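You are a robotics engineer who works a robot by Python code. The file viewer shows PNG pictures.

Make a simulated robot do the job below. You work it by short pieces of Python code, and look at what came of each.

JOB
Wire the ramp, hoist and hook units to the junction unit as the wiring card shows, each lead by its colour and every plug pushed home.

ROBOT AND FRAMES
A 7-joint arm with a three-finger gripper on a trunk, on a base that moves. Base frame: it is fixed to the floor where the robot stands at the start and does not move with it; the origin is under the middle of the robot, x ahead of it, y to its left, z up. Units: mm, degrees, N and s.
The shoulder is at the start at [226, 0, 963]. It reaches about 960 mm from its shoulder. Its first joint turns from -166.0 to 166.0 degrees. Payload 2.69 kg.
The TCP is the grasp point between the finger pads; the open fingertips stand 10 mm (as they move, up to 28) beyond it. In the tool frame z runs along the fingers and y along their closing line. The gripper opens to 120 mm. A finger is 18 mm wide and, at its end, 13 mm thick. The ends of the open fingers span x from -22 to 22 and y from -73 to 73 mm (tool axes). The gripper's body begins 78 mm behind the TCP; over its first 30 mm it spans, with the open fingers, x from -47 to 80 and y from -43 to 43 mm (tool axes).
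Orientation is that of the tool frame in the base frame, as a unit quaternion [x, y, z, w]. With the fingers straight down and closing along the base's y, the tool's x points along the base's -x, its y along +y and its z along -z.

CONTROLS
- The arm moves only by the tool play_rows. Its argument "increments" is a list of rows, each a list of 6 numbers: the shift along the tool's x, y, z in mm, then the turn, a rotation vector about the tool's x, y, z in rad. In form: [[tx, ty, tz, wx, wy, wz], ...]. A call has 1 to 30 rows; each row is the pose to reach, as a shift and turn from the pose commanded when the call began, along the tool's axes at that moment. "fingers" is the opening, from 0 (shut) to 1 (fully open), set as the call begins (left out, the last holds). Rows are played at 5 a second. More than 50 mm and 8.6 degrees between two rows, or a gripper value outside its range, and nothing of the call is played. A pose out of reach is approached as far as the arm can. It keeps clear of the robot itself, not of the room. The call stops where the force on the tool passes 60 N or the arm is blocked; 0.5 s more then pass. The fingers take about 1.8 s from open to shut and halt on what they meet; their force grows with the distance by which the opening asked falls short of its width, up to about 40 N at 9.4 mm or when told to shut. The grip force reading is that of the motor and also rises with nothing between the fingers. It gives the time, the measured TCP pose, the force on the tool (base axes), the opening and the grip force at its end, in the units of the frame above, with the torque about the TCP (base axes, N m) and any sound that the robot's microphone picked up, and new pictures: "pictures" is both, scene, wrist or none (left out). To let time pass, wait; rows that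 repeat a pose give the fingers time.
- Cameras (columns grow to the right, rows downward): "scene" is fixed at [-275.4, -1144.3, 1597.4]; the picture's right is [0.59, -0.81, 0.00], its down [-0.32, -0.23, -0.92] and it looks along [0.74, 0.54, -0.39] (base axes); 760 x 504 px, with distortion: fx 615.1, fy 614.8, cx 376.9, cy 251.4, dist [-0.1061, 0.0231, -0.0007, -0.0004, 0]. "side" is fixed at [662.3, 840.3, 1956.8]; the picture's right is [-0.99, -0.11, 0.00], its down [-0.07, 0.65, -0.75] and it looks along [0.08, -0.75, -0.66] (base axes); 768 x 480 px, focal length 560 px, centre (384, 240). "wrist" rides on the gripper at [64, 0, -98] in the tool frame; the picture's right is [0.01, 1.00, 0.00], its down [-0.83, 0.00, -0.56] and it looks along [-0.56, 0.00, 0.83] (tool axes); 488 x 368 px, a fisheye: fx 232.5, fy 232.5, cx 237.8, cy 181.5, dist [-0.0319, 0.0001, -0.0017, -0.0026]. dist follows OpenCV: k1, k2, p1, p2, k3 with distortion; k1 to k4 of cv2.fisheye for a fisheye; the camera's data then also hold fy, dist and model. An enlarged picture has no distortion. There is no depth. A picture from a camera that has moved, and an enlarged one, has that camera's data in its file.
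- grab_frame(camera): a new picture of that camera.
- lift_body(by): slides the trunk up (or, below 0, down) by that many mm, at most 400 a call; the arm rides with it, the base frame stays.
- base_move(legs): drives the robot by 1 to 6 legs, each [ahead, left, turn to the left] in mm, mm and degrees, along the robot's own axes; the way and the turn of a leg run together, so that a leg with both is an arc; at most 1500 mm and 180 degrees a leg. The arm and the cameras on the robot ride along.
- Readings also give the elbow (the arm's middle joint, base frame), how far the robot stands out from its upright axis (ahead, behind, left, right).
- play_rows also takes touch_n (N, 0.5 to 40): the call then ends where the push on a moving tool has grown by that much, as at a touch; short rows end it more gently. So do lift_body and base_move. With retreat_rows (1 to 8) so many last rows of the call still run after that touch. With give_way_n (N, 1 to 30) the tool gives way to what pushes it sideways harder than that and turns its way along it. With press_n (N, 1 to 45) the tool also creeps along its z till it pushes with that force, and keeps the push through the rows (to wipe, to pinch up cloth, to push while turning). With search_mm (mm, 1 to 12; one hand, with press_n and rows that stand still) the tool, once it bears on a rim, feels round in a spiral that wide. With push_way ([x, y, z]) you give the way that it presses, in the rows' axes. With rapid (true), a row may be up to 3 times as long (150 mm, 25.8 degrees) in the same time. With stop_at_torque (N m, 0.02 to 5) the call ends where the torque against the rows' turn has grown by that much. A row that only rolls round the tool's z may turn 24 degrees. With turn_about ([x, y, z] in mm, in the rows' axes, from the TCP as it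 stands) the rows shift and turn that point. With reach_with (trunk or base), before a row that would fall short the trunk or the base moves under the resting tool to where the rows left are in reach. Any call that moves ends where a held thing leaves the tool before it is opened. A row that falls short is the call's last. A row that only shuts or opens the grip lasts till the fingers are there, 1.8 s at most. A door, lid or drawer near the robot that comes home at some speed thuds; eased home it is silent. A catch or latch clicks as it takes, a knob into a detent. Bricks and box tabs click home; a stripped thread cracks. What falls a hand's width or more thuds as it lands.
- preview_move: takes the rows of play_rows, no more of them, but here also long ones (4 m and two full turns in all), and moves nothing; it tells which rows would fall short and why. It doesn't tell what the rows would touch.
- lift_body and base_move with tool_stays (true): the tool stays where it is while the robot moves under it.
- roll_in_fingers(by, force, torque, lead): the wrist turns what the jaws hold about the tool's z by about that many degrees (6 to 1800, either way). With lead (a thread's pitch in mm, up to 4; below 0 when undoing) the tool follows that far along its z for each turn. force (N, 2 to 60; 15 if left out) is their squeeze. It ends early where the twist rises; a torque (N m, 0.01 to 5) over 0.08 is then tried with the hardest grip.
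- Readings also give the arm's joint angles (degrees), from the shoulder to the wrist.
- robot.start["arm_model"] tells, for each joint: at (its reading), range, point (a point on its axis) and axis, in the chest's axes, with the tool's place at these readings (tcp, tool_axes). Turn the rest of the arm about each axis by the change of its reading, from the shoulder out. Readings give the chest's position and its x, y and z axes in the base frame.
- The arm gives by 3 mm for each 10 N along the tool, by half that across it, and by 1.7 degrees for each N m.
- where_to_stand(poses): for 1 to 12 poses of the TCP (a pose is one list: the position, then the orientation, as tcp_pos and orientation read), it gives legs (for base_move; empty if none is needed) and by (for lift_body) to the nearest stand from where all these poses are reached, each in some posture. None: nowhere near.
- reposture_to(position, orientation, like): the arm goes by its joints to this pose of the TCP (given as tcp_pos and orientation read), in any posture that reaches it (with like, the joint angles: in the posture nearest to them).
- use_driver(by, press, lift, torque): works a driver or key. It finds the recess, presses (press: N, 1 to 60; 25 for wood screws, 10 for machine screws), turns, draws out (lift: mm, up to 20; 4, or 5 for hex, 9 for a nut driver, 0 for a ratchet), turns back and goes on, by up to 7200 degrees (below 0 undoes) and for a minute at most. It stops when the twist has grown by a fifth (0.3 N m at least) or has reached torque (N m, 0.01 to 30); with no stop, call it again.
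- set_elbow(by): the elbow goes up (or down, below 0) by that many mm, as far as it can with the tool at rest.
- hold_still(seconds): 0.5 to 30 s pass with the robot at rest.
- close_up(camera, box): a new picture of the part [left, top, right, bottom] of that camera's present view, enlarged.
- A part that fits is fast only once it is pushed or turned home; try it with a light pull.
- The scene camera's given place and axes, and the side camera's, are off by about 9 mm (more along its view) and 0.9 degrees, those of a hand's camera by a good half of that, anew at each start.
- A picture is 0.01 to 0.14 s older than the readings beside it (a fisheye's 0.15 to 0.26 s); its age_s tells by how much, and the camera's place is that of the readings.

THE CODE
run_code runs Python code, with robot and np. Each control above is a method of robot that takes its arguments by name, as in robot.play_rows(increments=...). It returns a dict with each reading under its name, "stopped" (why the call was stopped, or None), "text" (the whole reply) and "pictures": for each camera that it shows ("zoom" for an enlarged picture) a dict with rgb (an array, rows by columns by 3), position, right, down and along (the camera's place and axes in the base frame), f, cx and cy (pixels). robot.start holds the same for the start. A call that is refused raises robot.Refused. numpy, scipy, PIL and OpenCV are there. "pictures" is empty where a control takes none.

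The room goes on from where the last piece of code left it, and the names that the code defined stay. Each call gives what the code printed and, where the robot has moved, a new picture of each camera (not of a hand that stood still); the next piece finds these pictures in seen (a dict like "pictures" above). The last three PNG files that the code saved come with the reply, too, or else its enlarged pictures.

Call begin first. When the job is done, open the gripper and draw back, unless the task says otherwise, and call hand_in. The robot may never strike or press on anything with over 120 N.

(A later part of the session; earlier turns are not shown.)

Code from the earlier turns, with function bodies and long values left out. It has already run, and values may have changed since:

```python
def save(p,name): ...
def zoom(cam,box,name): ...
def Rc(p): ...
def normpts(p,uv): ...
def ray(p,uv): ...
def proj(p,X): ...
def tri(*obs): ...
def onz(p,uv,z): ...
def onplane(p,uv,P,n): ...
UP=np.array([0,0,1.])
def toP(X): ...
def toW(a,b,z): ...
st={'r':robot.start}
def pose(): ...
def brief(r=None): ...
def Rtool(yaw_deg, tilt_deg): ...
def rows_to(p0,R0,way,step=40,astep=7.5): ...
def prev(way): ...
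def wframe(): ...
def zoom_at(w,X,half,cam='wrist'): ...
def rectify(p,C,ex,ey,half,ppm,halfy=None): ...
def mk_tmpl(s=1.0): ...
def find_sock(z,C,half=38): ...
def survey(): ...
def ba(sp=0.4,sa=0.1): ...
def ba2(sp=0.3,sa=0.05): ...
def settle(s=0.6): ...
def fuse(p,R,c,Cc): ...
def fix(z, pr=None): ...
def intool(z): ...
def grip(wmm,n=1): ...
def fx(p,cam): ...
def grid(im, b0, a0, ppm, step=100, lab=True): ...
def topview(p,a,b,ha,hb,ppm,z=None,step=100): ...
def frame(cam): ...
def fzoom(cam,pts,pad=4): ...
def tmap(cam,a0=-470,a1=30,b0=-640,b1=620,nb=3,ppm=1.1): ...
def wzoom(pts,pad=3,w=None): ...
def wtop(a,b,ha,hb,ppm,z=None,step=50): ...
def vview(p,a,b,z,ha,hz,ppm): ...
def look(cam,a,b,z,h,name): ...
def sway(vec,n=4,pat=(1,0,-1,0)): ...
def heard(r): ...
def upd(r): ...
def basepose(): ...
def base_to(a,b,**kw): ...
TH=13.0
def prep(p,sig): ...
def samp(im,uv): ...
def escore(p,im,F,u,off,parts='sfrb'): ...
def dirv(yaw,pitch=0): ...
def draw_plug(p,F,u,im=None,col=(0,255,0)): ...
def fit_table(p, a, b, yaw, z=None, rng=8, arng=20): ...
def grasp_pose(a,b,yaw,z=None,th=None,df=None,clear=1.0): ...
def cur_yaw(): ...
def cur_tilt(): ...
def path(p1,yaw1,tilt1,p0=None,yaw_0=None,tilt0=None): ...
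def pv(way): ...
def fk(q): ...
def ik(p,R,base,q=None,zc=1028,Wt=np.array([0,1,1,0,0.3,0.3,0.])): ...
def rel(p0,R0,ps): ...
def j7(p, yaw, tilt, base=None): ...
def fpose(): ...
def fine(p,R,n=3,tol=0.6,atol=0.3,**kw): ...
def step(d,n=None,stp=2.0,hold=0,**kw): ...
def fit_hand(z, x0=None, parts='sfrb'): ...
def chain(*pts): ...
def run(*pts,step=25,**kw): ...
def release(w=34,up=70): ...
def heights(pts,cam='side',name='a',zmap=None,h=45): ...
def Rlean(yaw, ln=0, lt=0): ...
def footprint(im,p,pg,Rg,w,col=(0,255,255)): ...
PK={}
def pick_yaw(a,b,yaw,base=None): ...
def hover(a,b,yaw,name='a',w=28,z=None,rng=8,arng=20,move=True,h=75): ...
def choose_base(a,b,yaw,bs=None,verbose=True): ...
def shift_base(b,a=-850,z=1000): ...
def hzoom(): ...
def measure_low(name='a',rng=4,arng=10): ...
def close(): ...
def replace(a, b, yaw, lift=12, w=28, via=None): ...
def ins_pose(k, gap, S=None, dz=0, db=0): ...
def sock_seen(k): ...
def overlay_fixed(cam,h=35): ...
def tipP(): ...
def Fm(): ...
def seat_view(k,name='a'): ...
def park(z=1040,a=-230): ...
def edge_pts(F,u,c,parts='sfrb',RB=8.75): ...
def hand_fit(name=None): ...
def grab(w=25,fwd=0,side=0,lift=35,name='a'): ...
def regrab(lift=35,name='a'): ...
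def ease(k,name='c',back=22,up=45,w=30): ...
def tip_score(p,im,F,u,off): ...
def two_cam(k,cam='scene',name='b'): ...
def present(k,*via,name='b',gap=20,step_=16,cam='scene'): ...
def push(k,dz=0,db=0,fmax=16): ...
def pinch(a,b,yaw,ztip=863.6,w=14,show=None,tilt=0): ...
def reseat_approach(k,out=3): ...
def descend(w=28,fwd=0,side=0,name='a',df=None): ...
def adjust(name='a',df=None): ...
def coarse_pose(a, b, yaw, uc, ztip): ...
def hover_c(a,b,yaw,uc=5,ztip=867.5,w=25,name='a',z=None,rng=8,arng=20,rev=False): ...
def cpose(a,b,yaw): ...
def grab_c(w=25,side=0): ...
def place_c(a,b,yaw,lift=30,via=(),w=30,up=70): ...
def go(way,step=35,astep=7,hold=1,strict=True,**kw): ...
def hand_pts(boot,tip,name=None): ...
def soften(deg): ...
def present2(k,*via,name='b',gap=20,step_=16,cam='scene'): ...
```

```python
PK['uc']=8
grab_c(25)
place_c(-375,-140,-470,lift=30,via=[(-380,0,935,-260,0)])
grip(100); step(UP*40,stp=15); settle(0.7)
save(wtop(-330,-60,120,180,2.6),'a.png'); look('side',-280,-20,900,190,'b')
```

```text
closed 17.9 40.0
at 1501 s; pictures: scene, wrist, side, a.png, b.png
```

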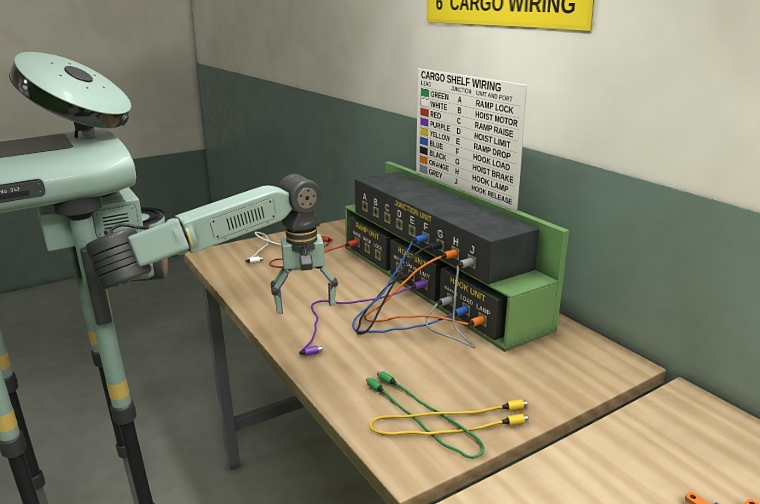

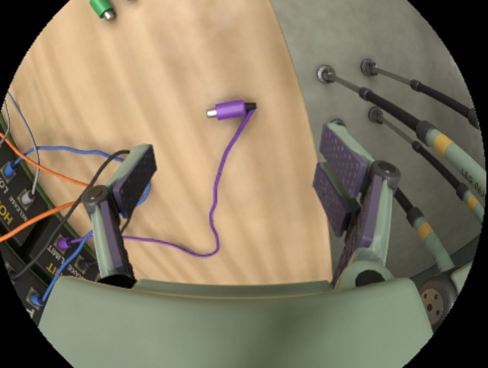

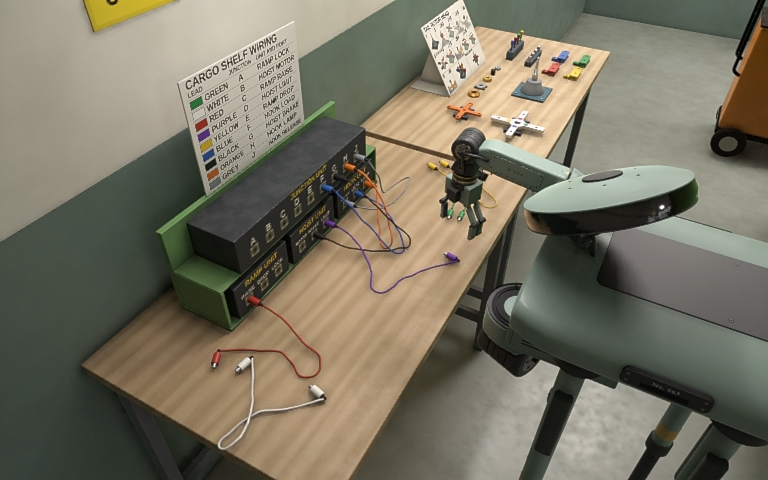

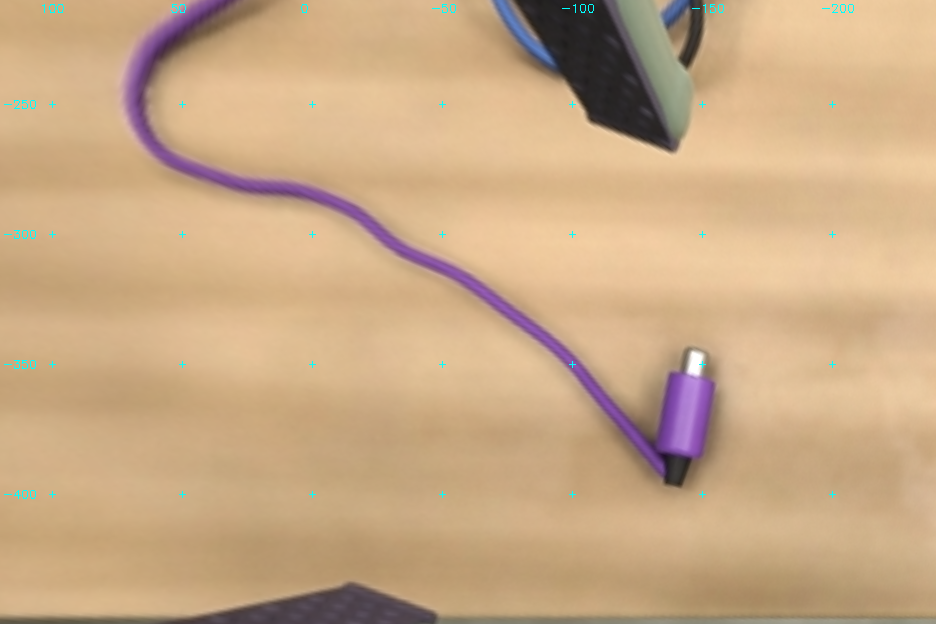

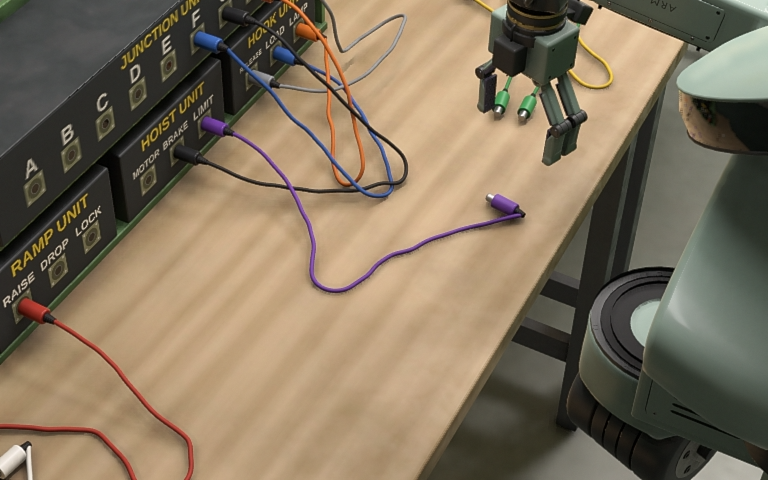

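```python
grip(46); run((-340,50,1040,-250,0),(-300,300,1030,-200,0),(-285,415,1000,-194,0))
hover_c(-285,415,-14,uc=7,ztip=864.3,w=25,rev=True)
```

```text
plug [-285.14  413.88 -372.98] 4.34
t 1511.0 P [-276.72  413.23  966.8 ] F(n,t,z) [ 0.76 -0.01  0.4 ] w 46.7 gf 0.1 stop None J [ 31. 111. -77. 113. -66.  93.  99.] elb [-340.   59. 1167.] {}
at 1511 s; pictures: scene, wrist, side, a.png
```

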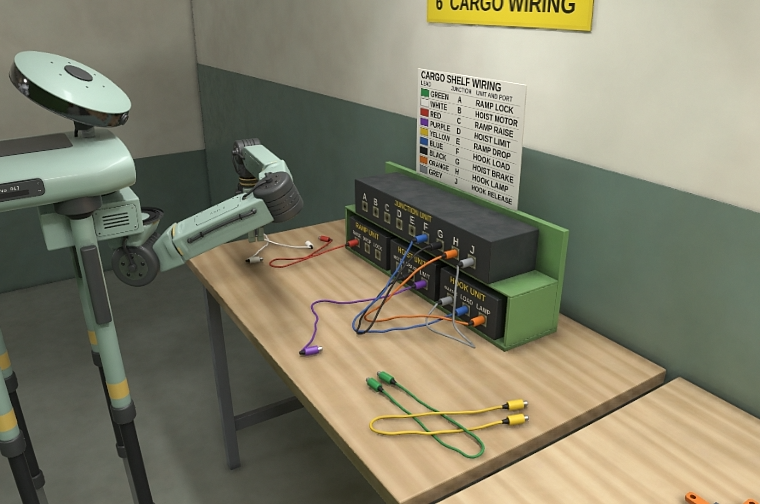

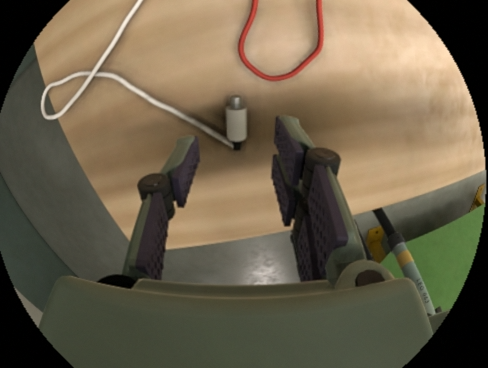

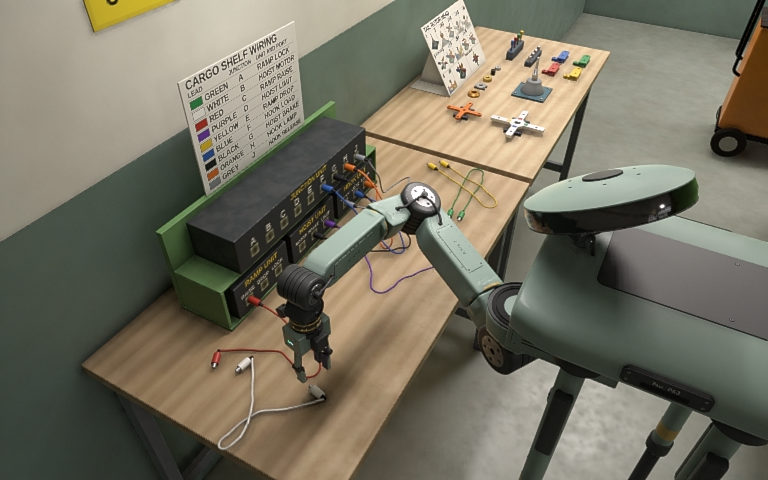

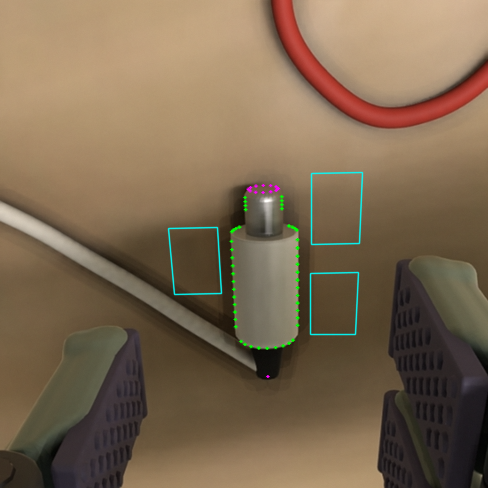

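```python
grab_c(25)
p0=pose()[0]
run((p0+UP*30,cur_yaw(),0),(-320,370,925,-230,0),(-345,280,925,-275,0),(-345,200,922,-280,0),step=12,touch_n=5); settle(0.7); brief()
look('side',-220,380,880,220,'b')
```

```text
closed 18.2 40.0
t 1533.3 P [-345.15  201.21  923.7 ] F(n,t,z) [-0.18  0.68  0.3 ] w 17.6 gf 39.9 stop None J [ 76. 112. -73. 138. -63.  85. 164.] elb [-529. -110. 1175.] {}
at 1533 s; pictures: scene, wrist, side, b.png
```

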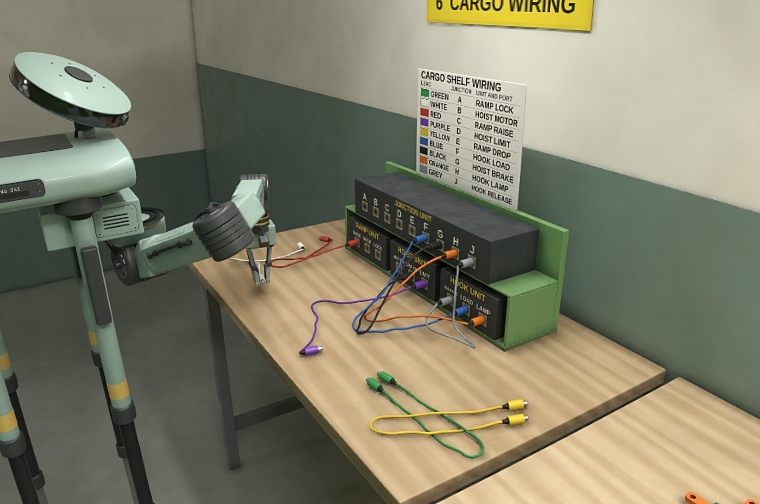

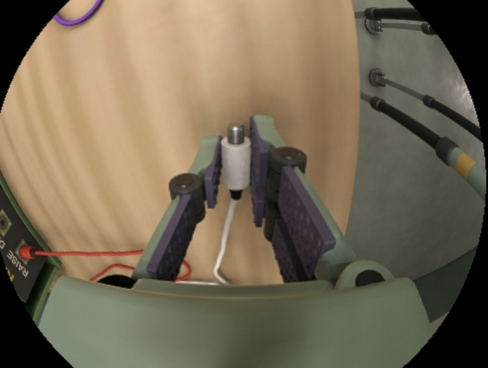

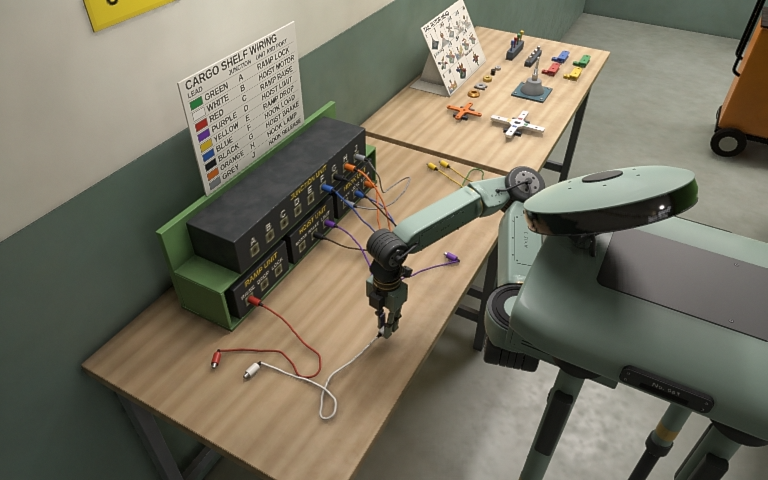

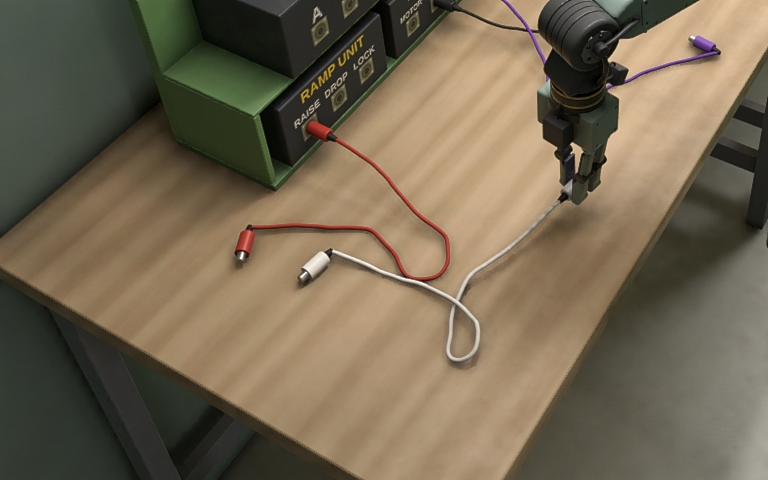

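```python
place_c(-347,175,-460,lift=8)
run((-345,180,990,-190,5),(-345,185,985,-100,TH))
hover(-347,175,-100,w=25,rng=16,arng=40)
```

```text
plug [-342.49  178.73 -107.04] 4.23
t 1549.6 P [-345.47  188.95  968.2 ] F(n,t,z) [0.63 0.05 0.4 ] w 45.6 gf 0.0 stop None J [ 66. 109. -67. 133. -62. 106.  -8.] elb [-474.  -90. 1162.] {}
at 1550 s; pictures: scene, wrist, side, a.png
```

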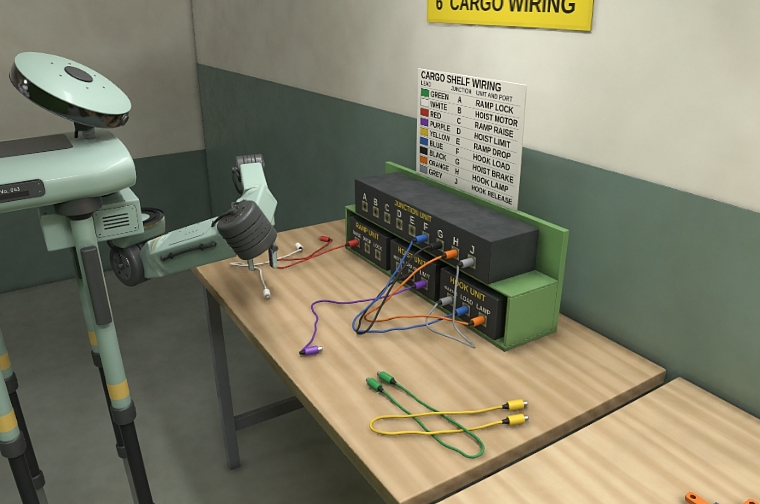

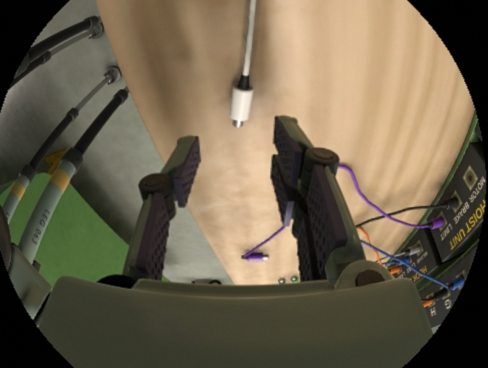

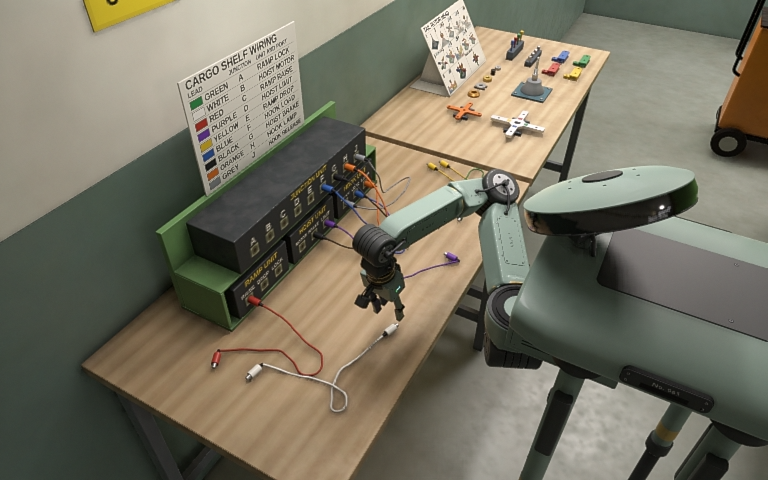

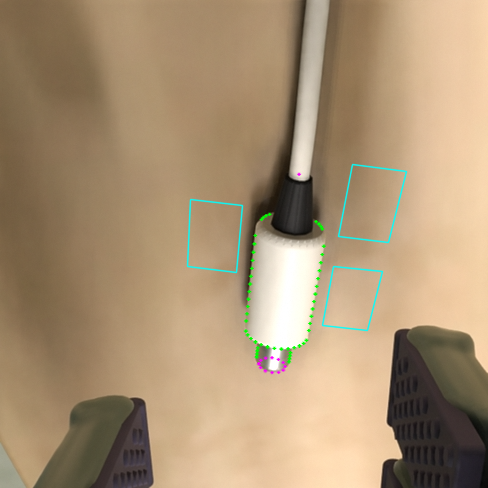

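```python
grab(25,lift=50)
run((-370,100,1000,-100,TH),(-375,0,1050,-100,TH),(-360,-90,1080,-95,TH),step=14,touch_n=5); settle(0.7); brief()
look('side',-250,230,900,250,'b')
```

```text
table felt -0.5 [0.02 0.15 0.63]
plug [-342.31  179.61 -107.07] 3.92 F [-23.68   0.75  27.75] u [-0.97  0.    0.22] df 29.3 tcp z 892.4
closed 17.5 39.7
in hand [ 0.28  0.64 -0.36] 3.75 [-23.95   1.24  27.82]
t 1578.8 P [-361.81  -88.71 1078.8 ] F(n,t,z) [-0.12 -0.48 -0.7 ] w 17.5 gf 40.0 stop None J [102. 111. -60. 112. -71. 113. -69.] elb [-680. -129. 1180.] {}
at 1579 s; pictures: scene, wrist, side, a.png, b.png
```

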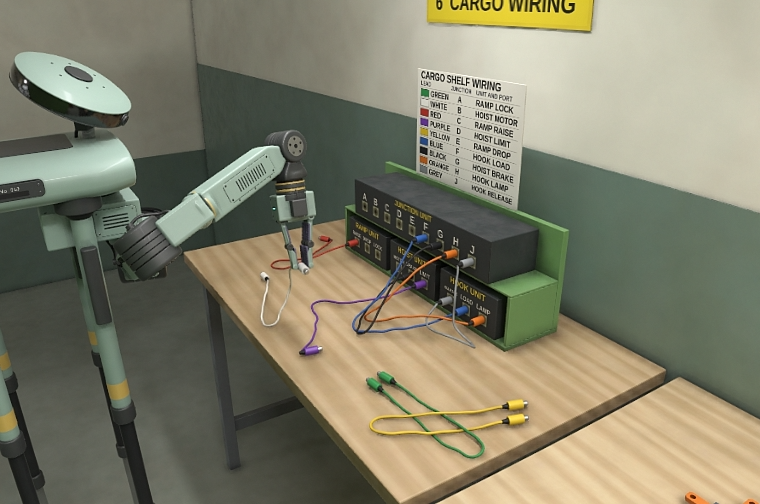

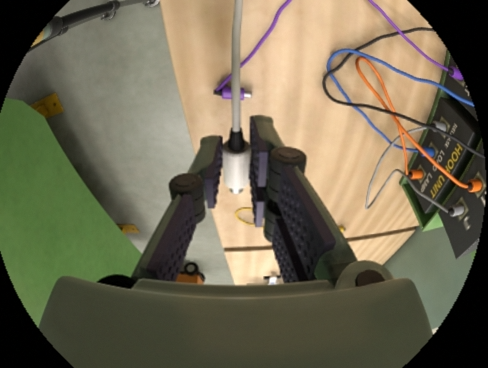

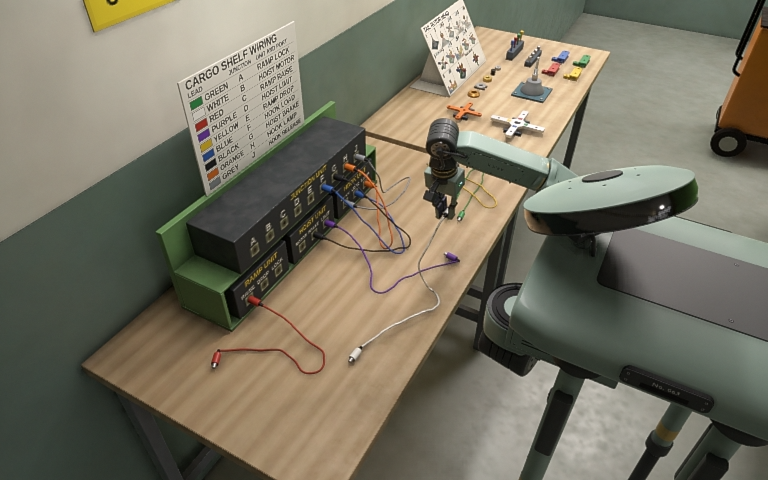

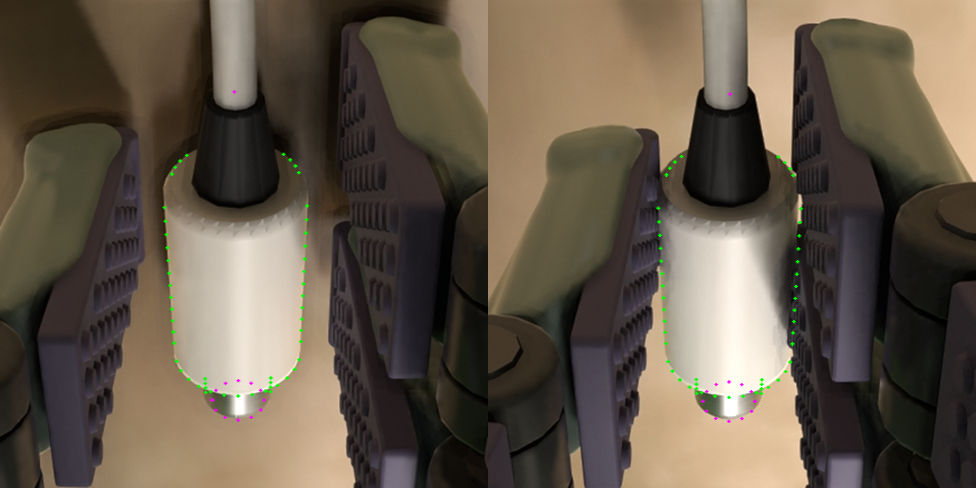

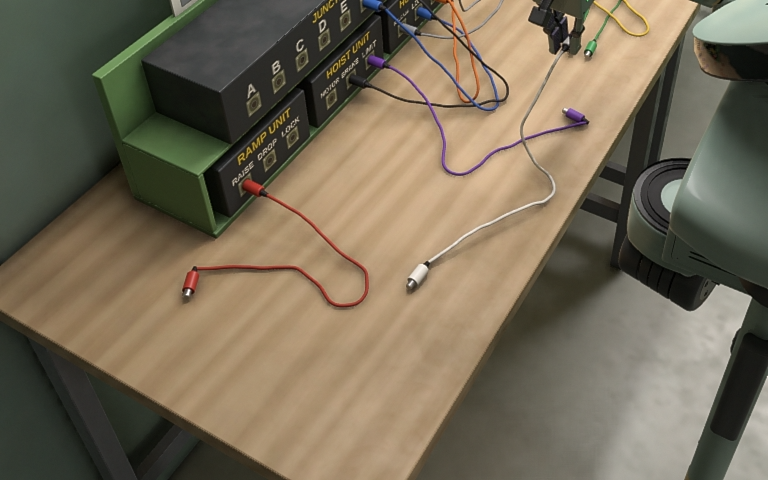

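```python
run((-300,20,1070,-70,TH),(-200,70,1020,-20,TH),(-120,65,985,0,TH),step=14,touch_n=5)
present('motor',(-90,60,965,0,TH))
look('side',-200,130,900,220,'c')
```

```text
in hand [-0.04  0.18 -0.12] 5.05 [-23.64   0.78  27.74]
t 1598.2 P [-59.52  59.95 929.  ] F(n,t,z) [0.41 0.06 0.  ] w 17.5 gf 39.9 stop None J [  60.   97.  -79.   89.  -90.   90. -150.] elb [-433.  -89. 1082.] {}
socket ok True 0.82 t 2.6 score 5.06 2.22 true-read (a,b,z) [ 1.89  0.54 -1.56]
at 1598 s; pictures: scene, wrist, side, b.png, c.png
```

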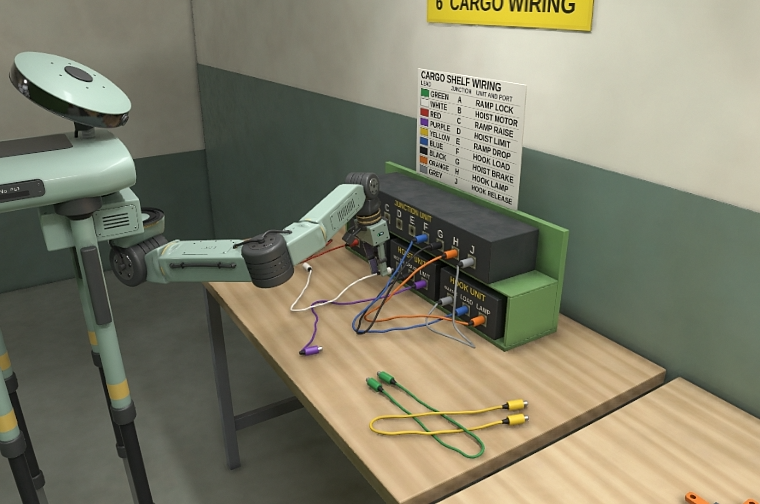

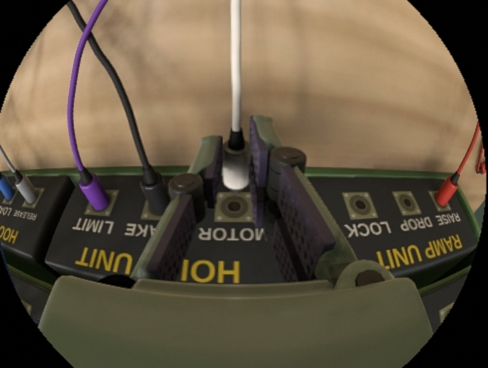

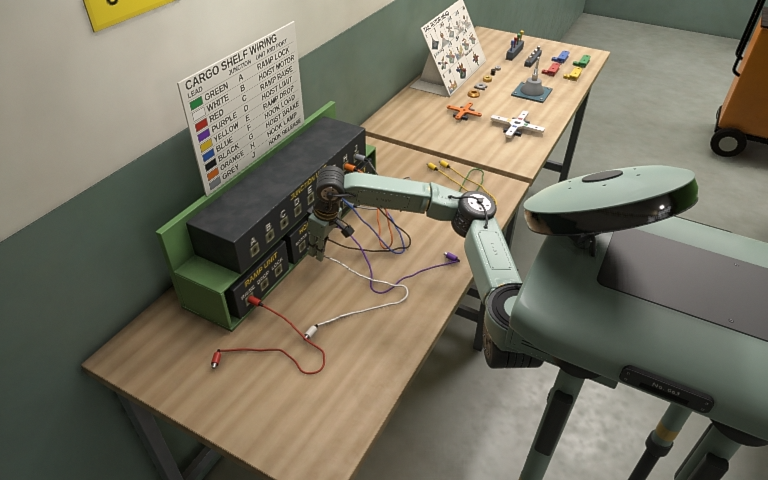

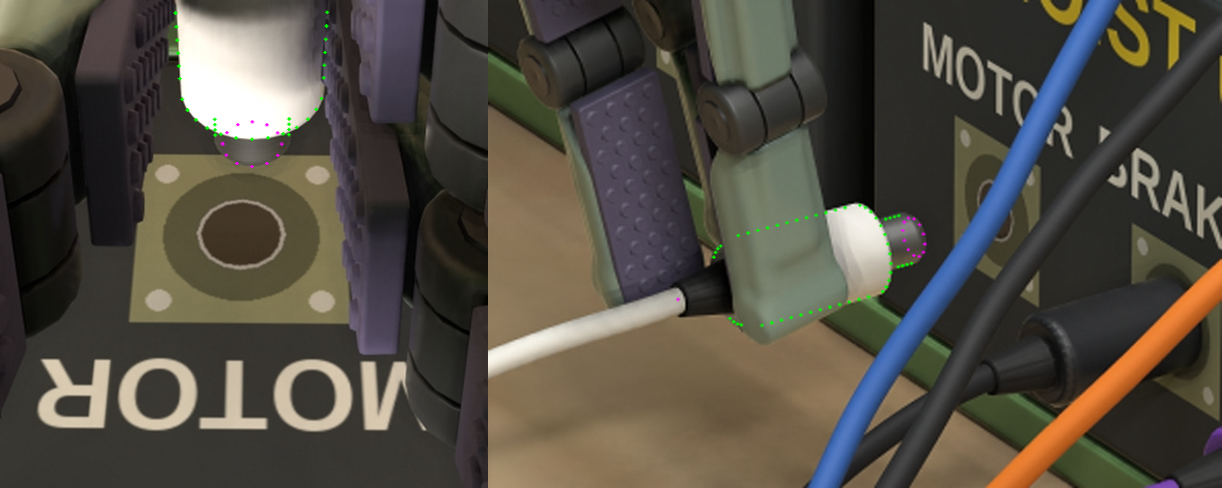

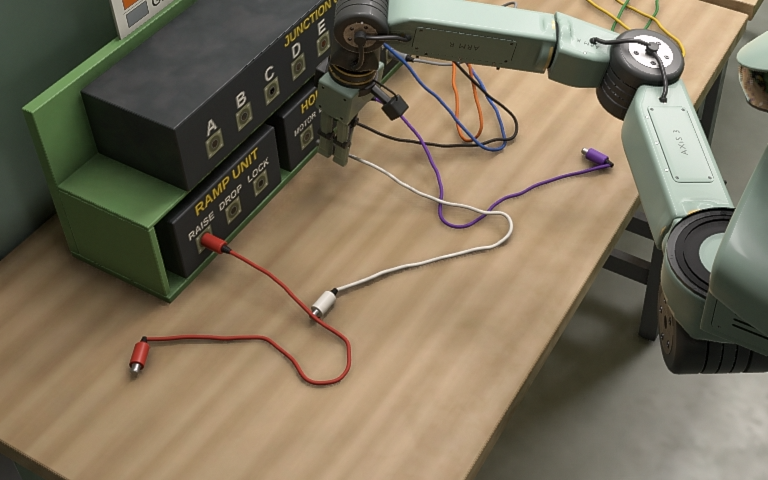

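```python
if push('motor'): ease('motor')
```

```text
tip [-4.36 -1.12 -0.53]
tip [ 3.18  0.57 -0.08] [-4.35  3.02 -0.32] False
tip [ 5.94 -0.31  0.5 ] [-9.81  2.57 -0.34] False
tip [8.48 0.03 0.01] [-10.49   2.97  -0.52] False
   >> heard: snap
tip [ 9.63 -0.75  1.2 ] [-9.8   2.26 -0.71] False
tip [11.01  0.1   0.83] [-11.13   3.05  -0.53] False
tip [10.76  0.19  0.28] [-14.56   3.55  -0.9 ] False
snap True
pull [ 8.87 -0.55  1.88] [ 1.97  3.31 -0.73]
t 1621.0 P [ -93.57   57.7  1007.6 ] F(n,t,z) [ 0.13 -0.05 -0.3 ] w 30.4 gf 0.0 stop None J [  63.  103.  -72.   91.  -83.   96. -150.] elb [-454.  -96. 1126.] {}
at 1621 s; pictures: scene, wrist, side, c.png
```

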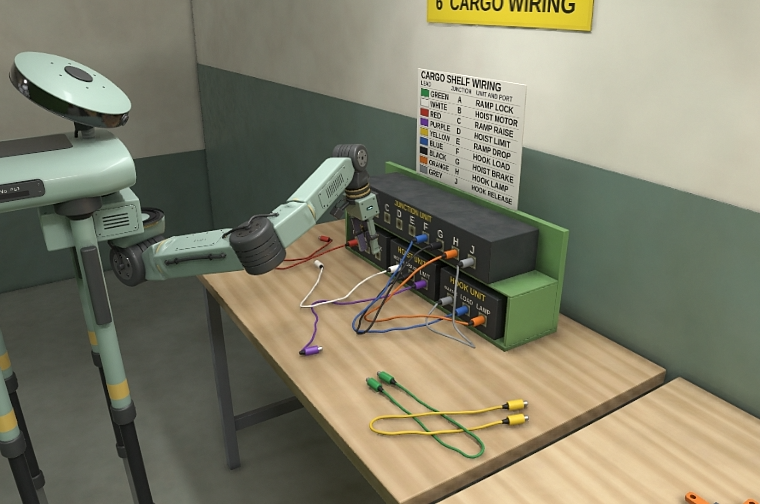

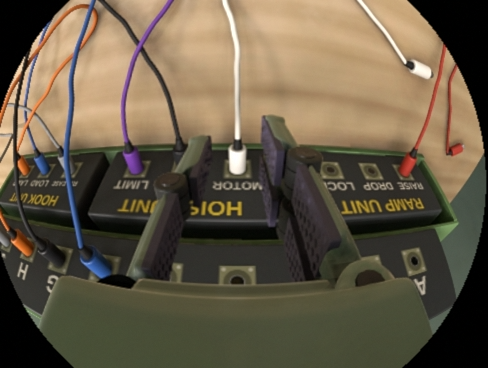

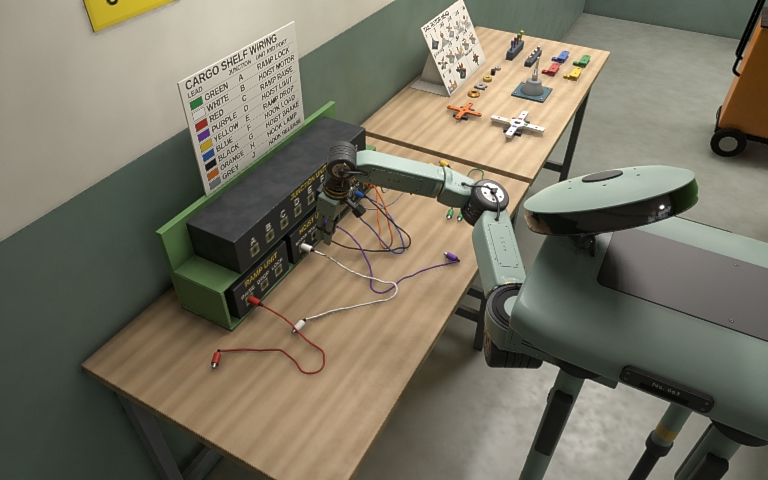

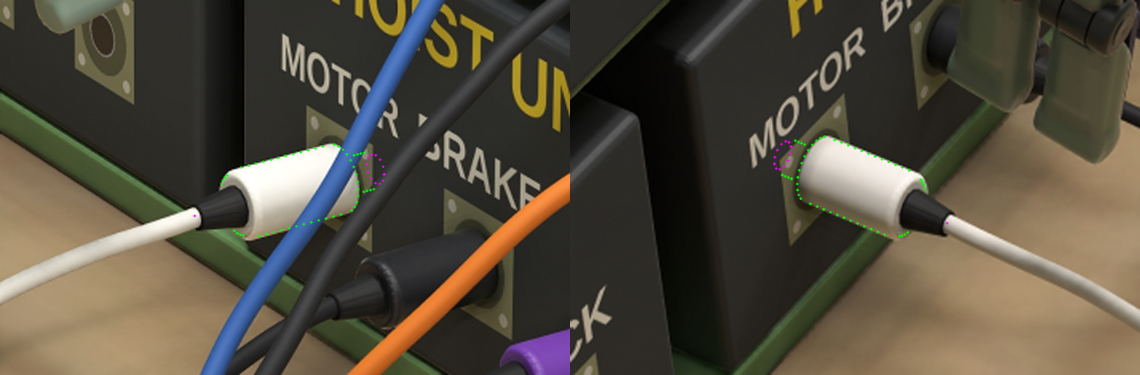

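```python
run((-220,60,1030,0,TH),(-350,-40,1030,-90,5),(-368,-143,1000,-190,0))
hover_c(-369,-143,-10,uc=8,ztip=864.3,w=25,rev=True)
```

```text
plug [-370.03 -144.92 -369.8 ] 5.49
t 1632.0 P [-361.21 -144.34  966.3 ] F(n,t,z) [ 0.08 -0.18  0.4 ] w 46.5 gf 0.1 stop None J [109. 108. -77. 109. -69.  96.  13.] elb [-721. -134. 1155.] {}
at 1632 s; pictures: scene, wrist, side, a.png
```

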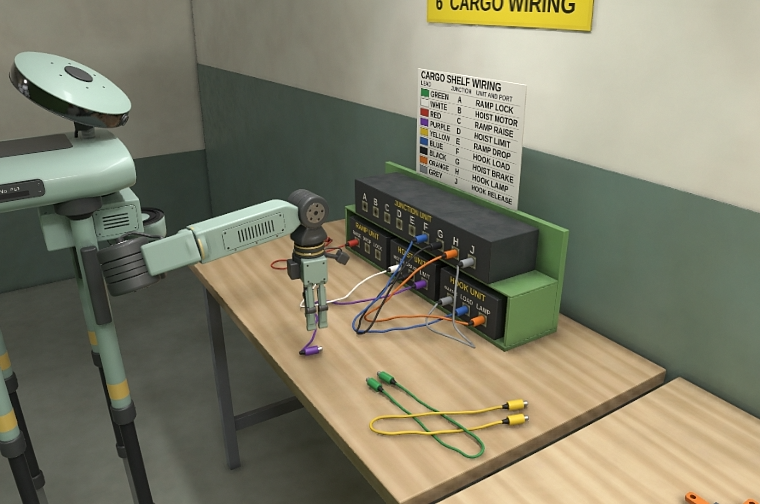

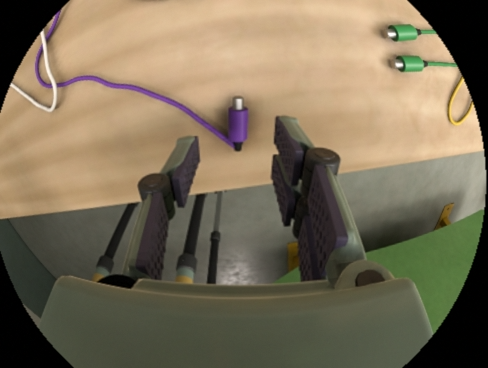

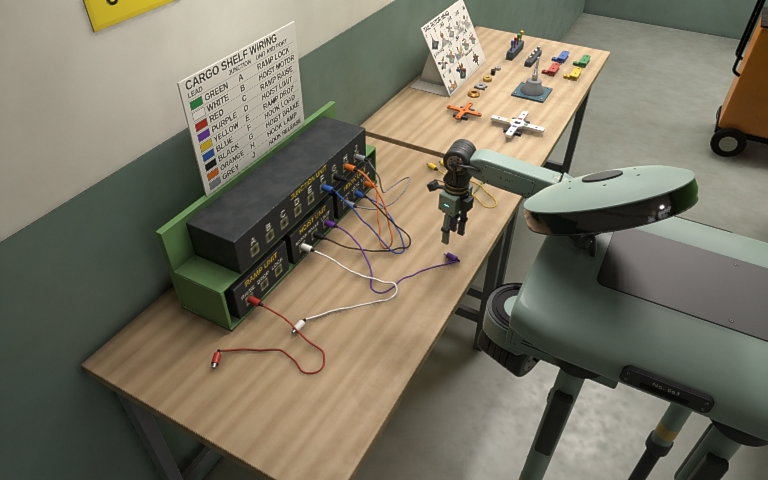

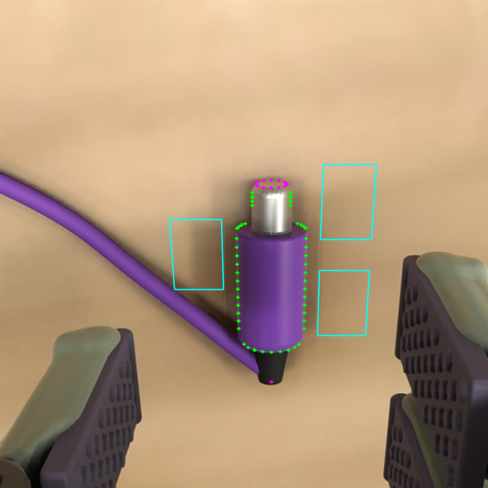

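```python
grab_c(25)
p0=pose()[0]
run((p0+UP*25,cur_yaw(),0),(-385,-200,915,-250,0),(-385,-260,912,-300,0),(-388,-300,905,-305,0),step=10,touch_n=5); settle(0.7); brief()
look('side',-280,-130,900,200,'b'); look('scene',-280,-170,900,170,'a')
```

```text
closed 17.9 39.8
t 1649.1 P [-387.99 -298.98  904.7 ] F(n,t,z) [-0.93  0.15 -0.3 ] w 17.9 gf 40.1 stop None J [107. 108. -94.  87. -71.  87. 103.] elb [-711. -134. 1148.] {}
at 1649 s; pictures: scene, wrist, side, b.png, a.png
```

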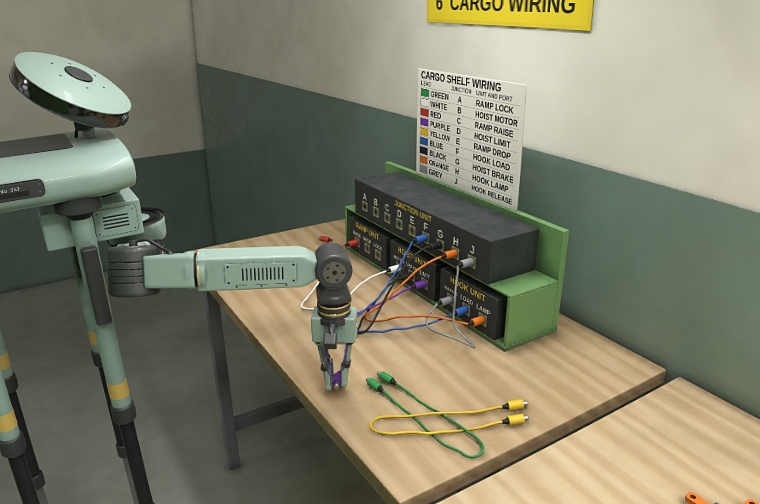

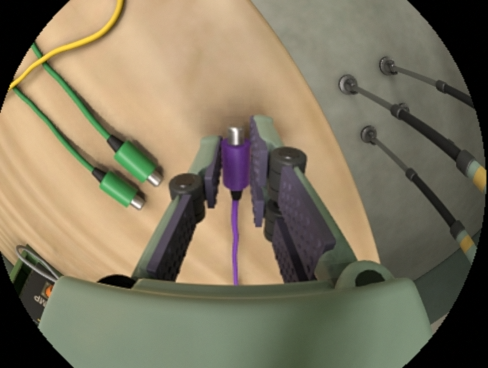

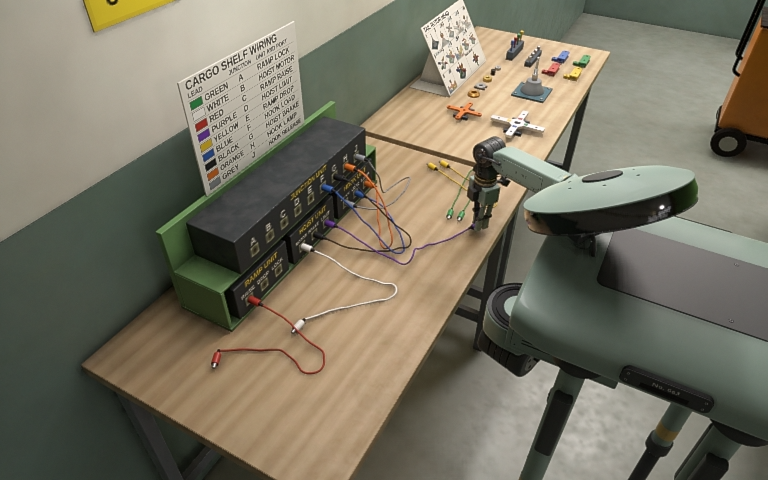

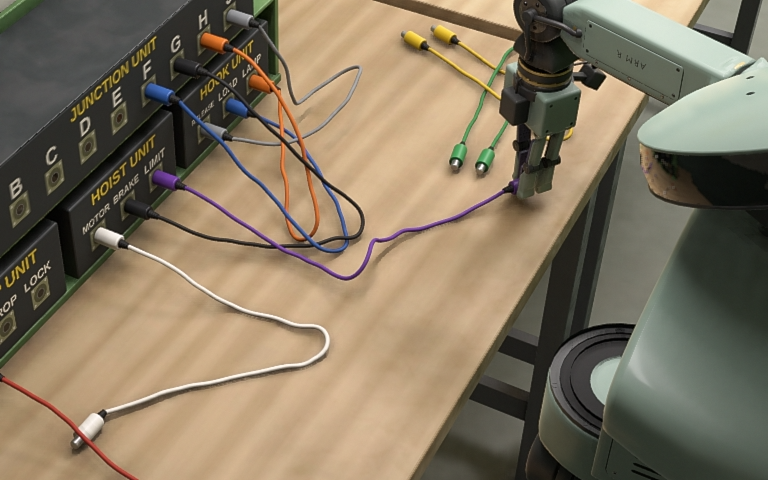

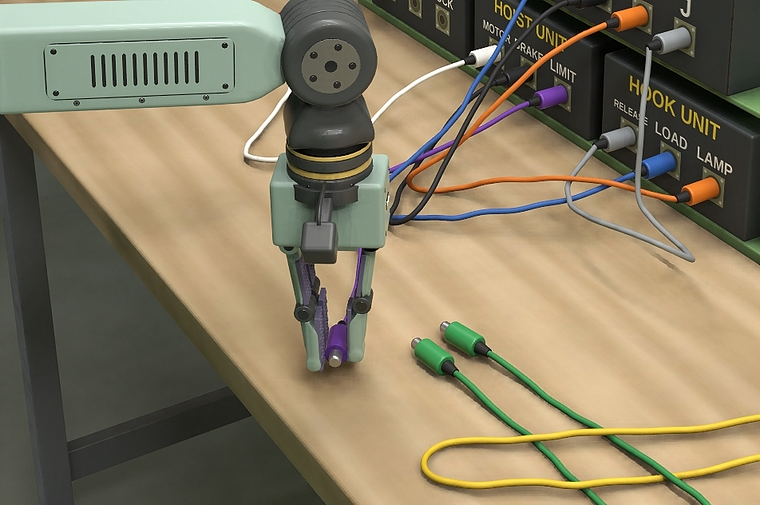

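```python
place_c(-388,-302,-485,lift=5)
run((-385,-295,990,-215,5),(-380,-292,985,-125,TH))
hover(-388,-302,-125,w=25,rng=20,arng=40)
```

```text
plug [-392.41 -296.97 -128.95] 6.1
t 1664.6 P [-379.32 -291.69  967.1 ] F(n,t,z) [-0.12 -0.48  0.2 ] w 45.4 gf 0.0 stop None J [104. 106. -82.  89. -86. 103. -69.] elb [-689. -143. 1135.] {}
at 1665 s; pictures: scene, wrist, side, a.png
```

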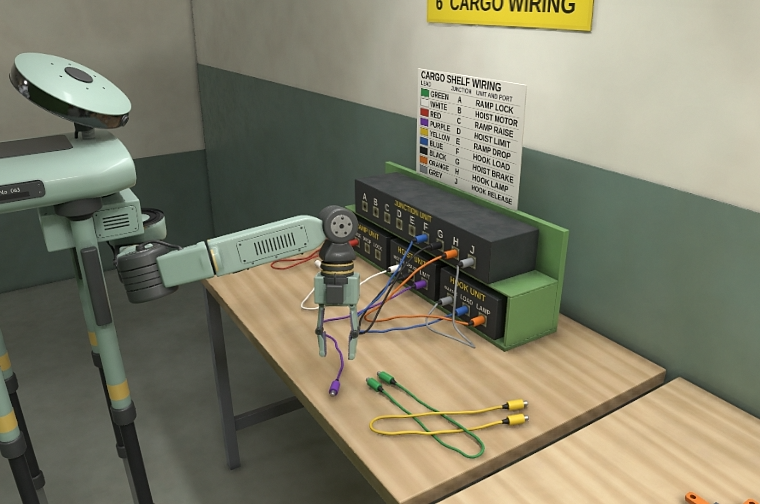

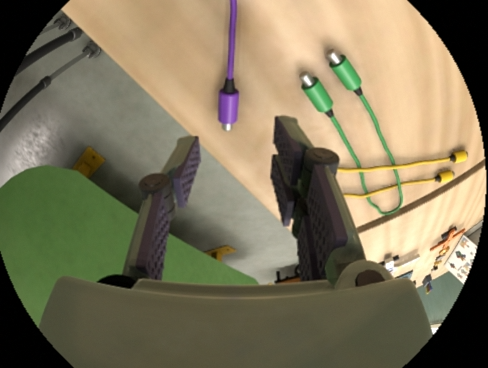

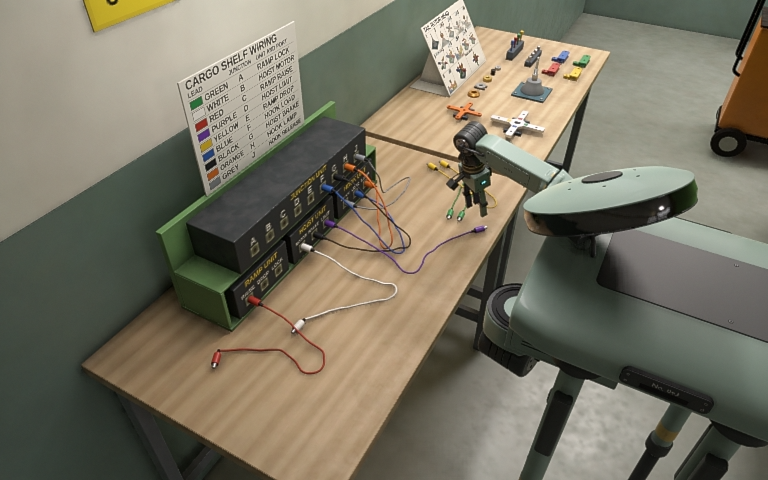

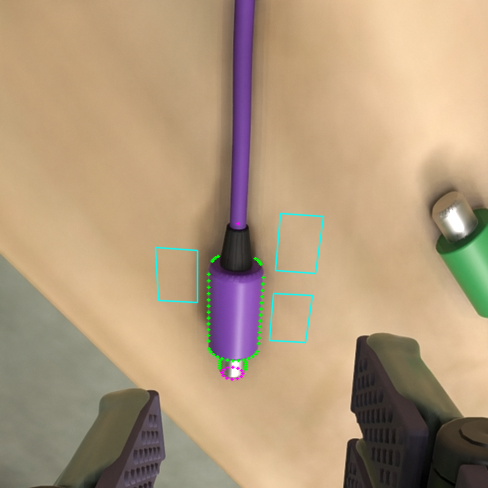

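```python
grab(25,lift=50)
run((-375,-220,1020,-120,TH),(-330,-80,1085,-80,TH),(-230,30,1110,-30,TH),(-120,60,1097,0,TH),step=16,touch_n=5); settle(0.7); brief()
look('side',-170,20,950,200,'b'); look('scene',-170,0,950,190,'c')
```

```text
table felt 0.5 [-0.16 -0.36  0.66]
plug [-392.08 -296.41 -128.5 ] 5.92 F [-22.78   1.21  29.09] u [-0.97  0.01  0.23] df 28.9 tcp z 894.4
closed 18.1 39.9
in hand [ 0.43  0.23 -0.29] 5.64 [-23.2    0.83  29.19]
t 1703.4 P [-120.59   59.14 1098.6 ] F(n,t,z) [-0.78 -0.21 -0.7 ] w 18.1 gf 39.8 stop None J [  62.  108.  -63.   86.  -79.  105. -150.] elb [-458.  -82. 1159.] {}
at 1703 s; pictures: scene, wrist, side, a.png, b.png, c.png
```

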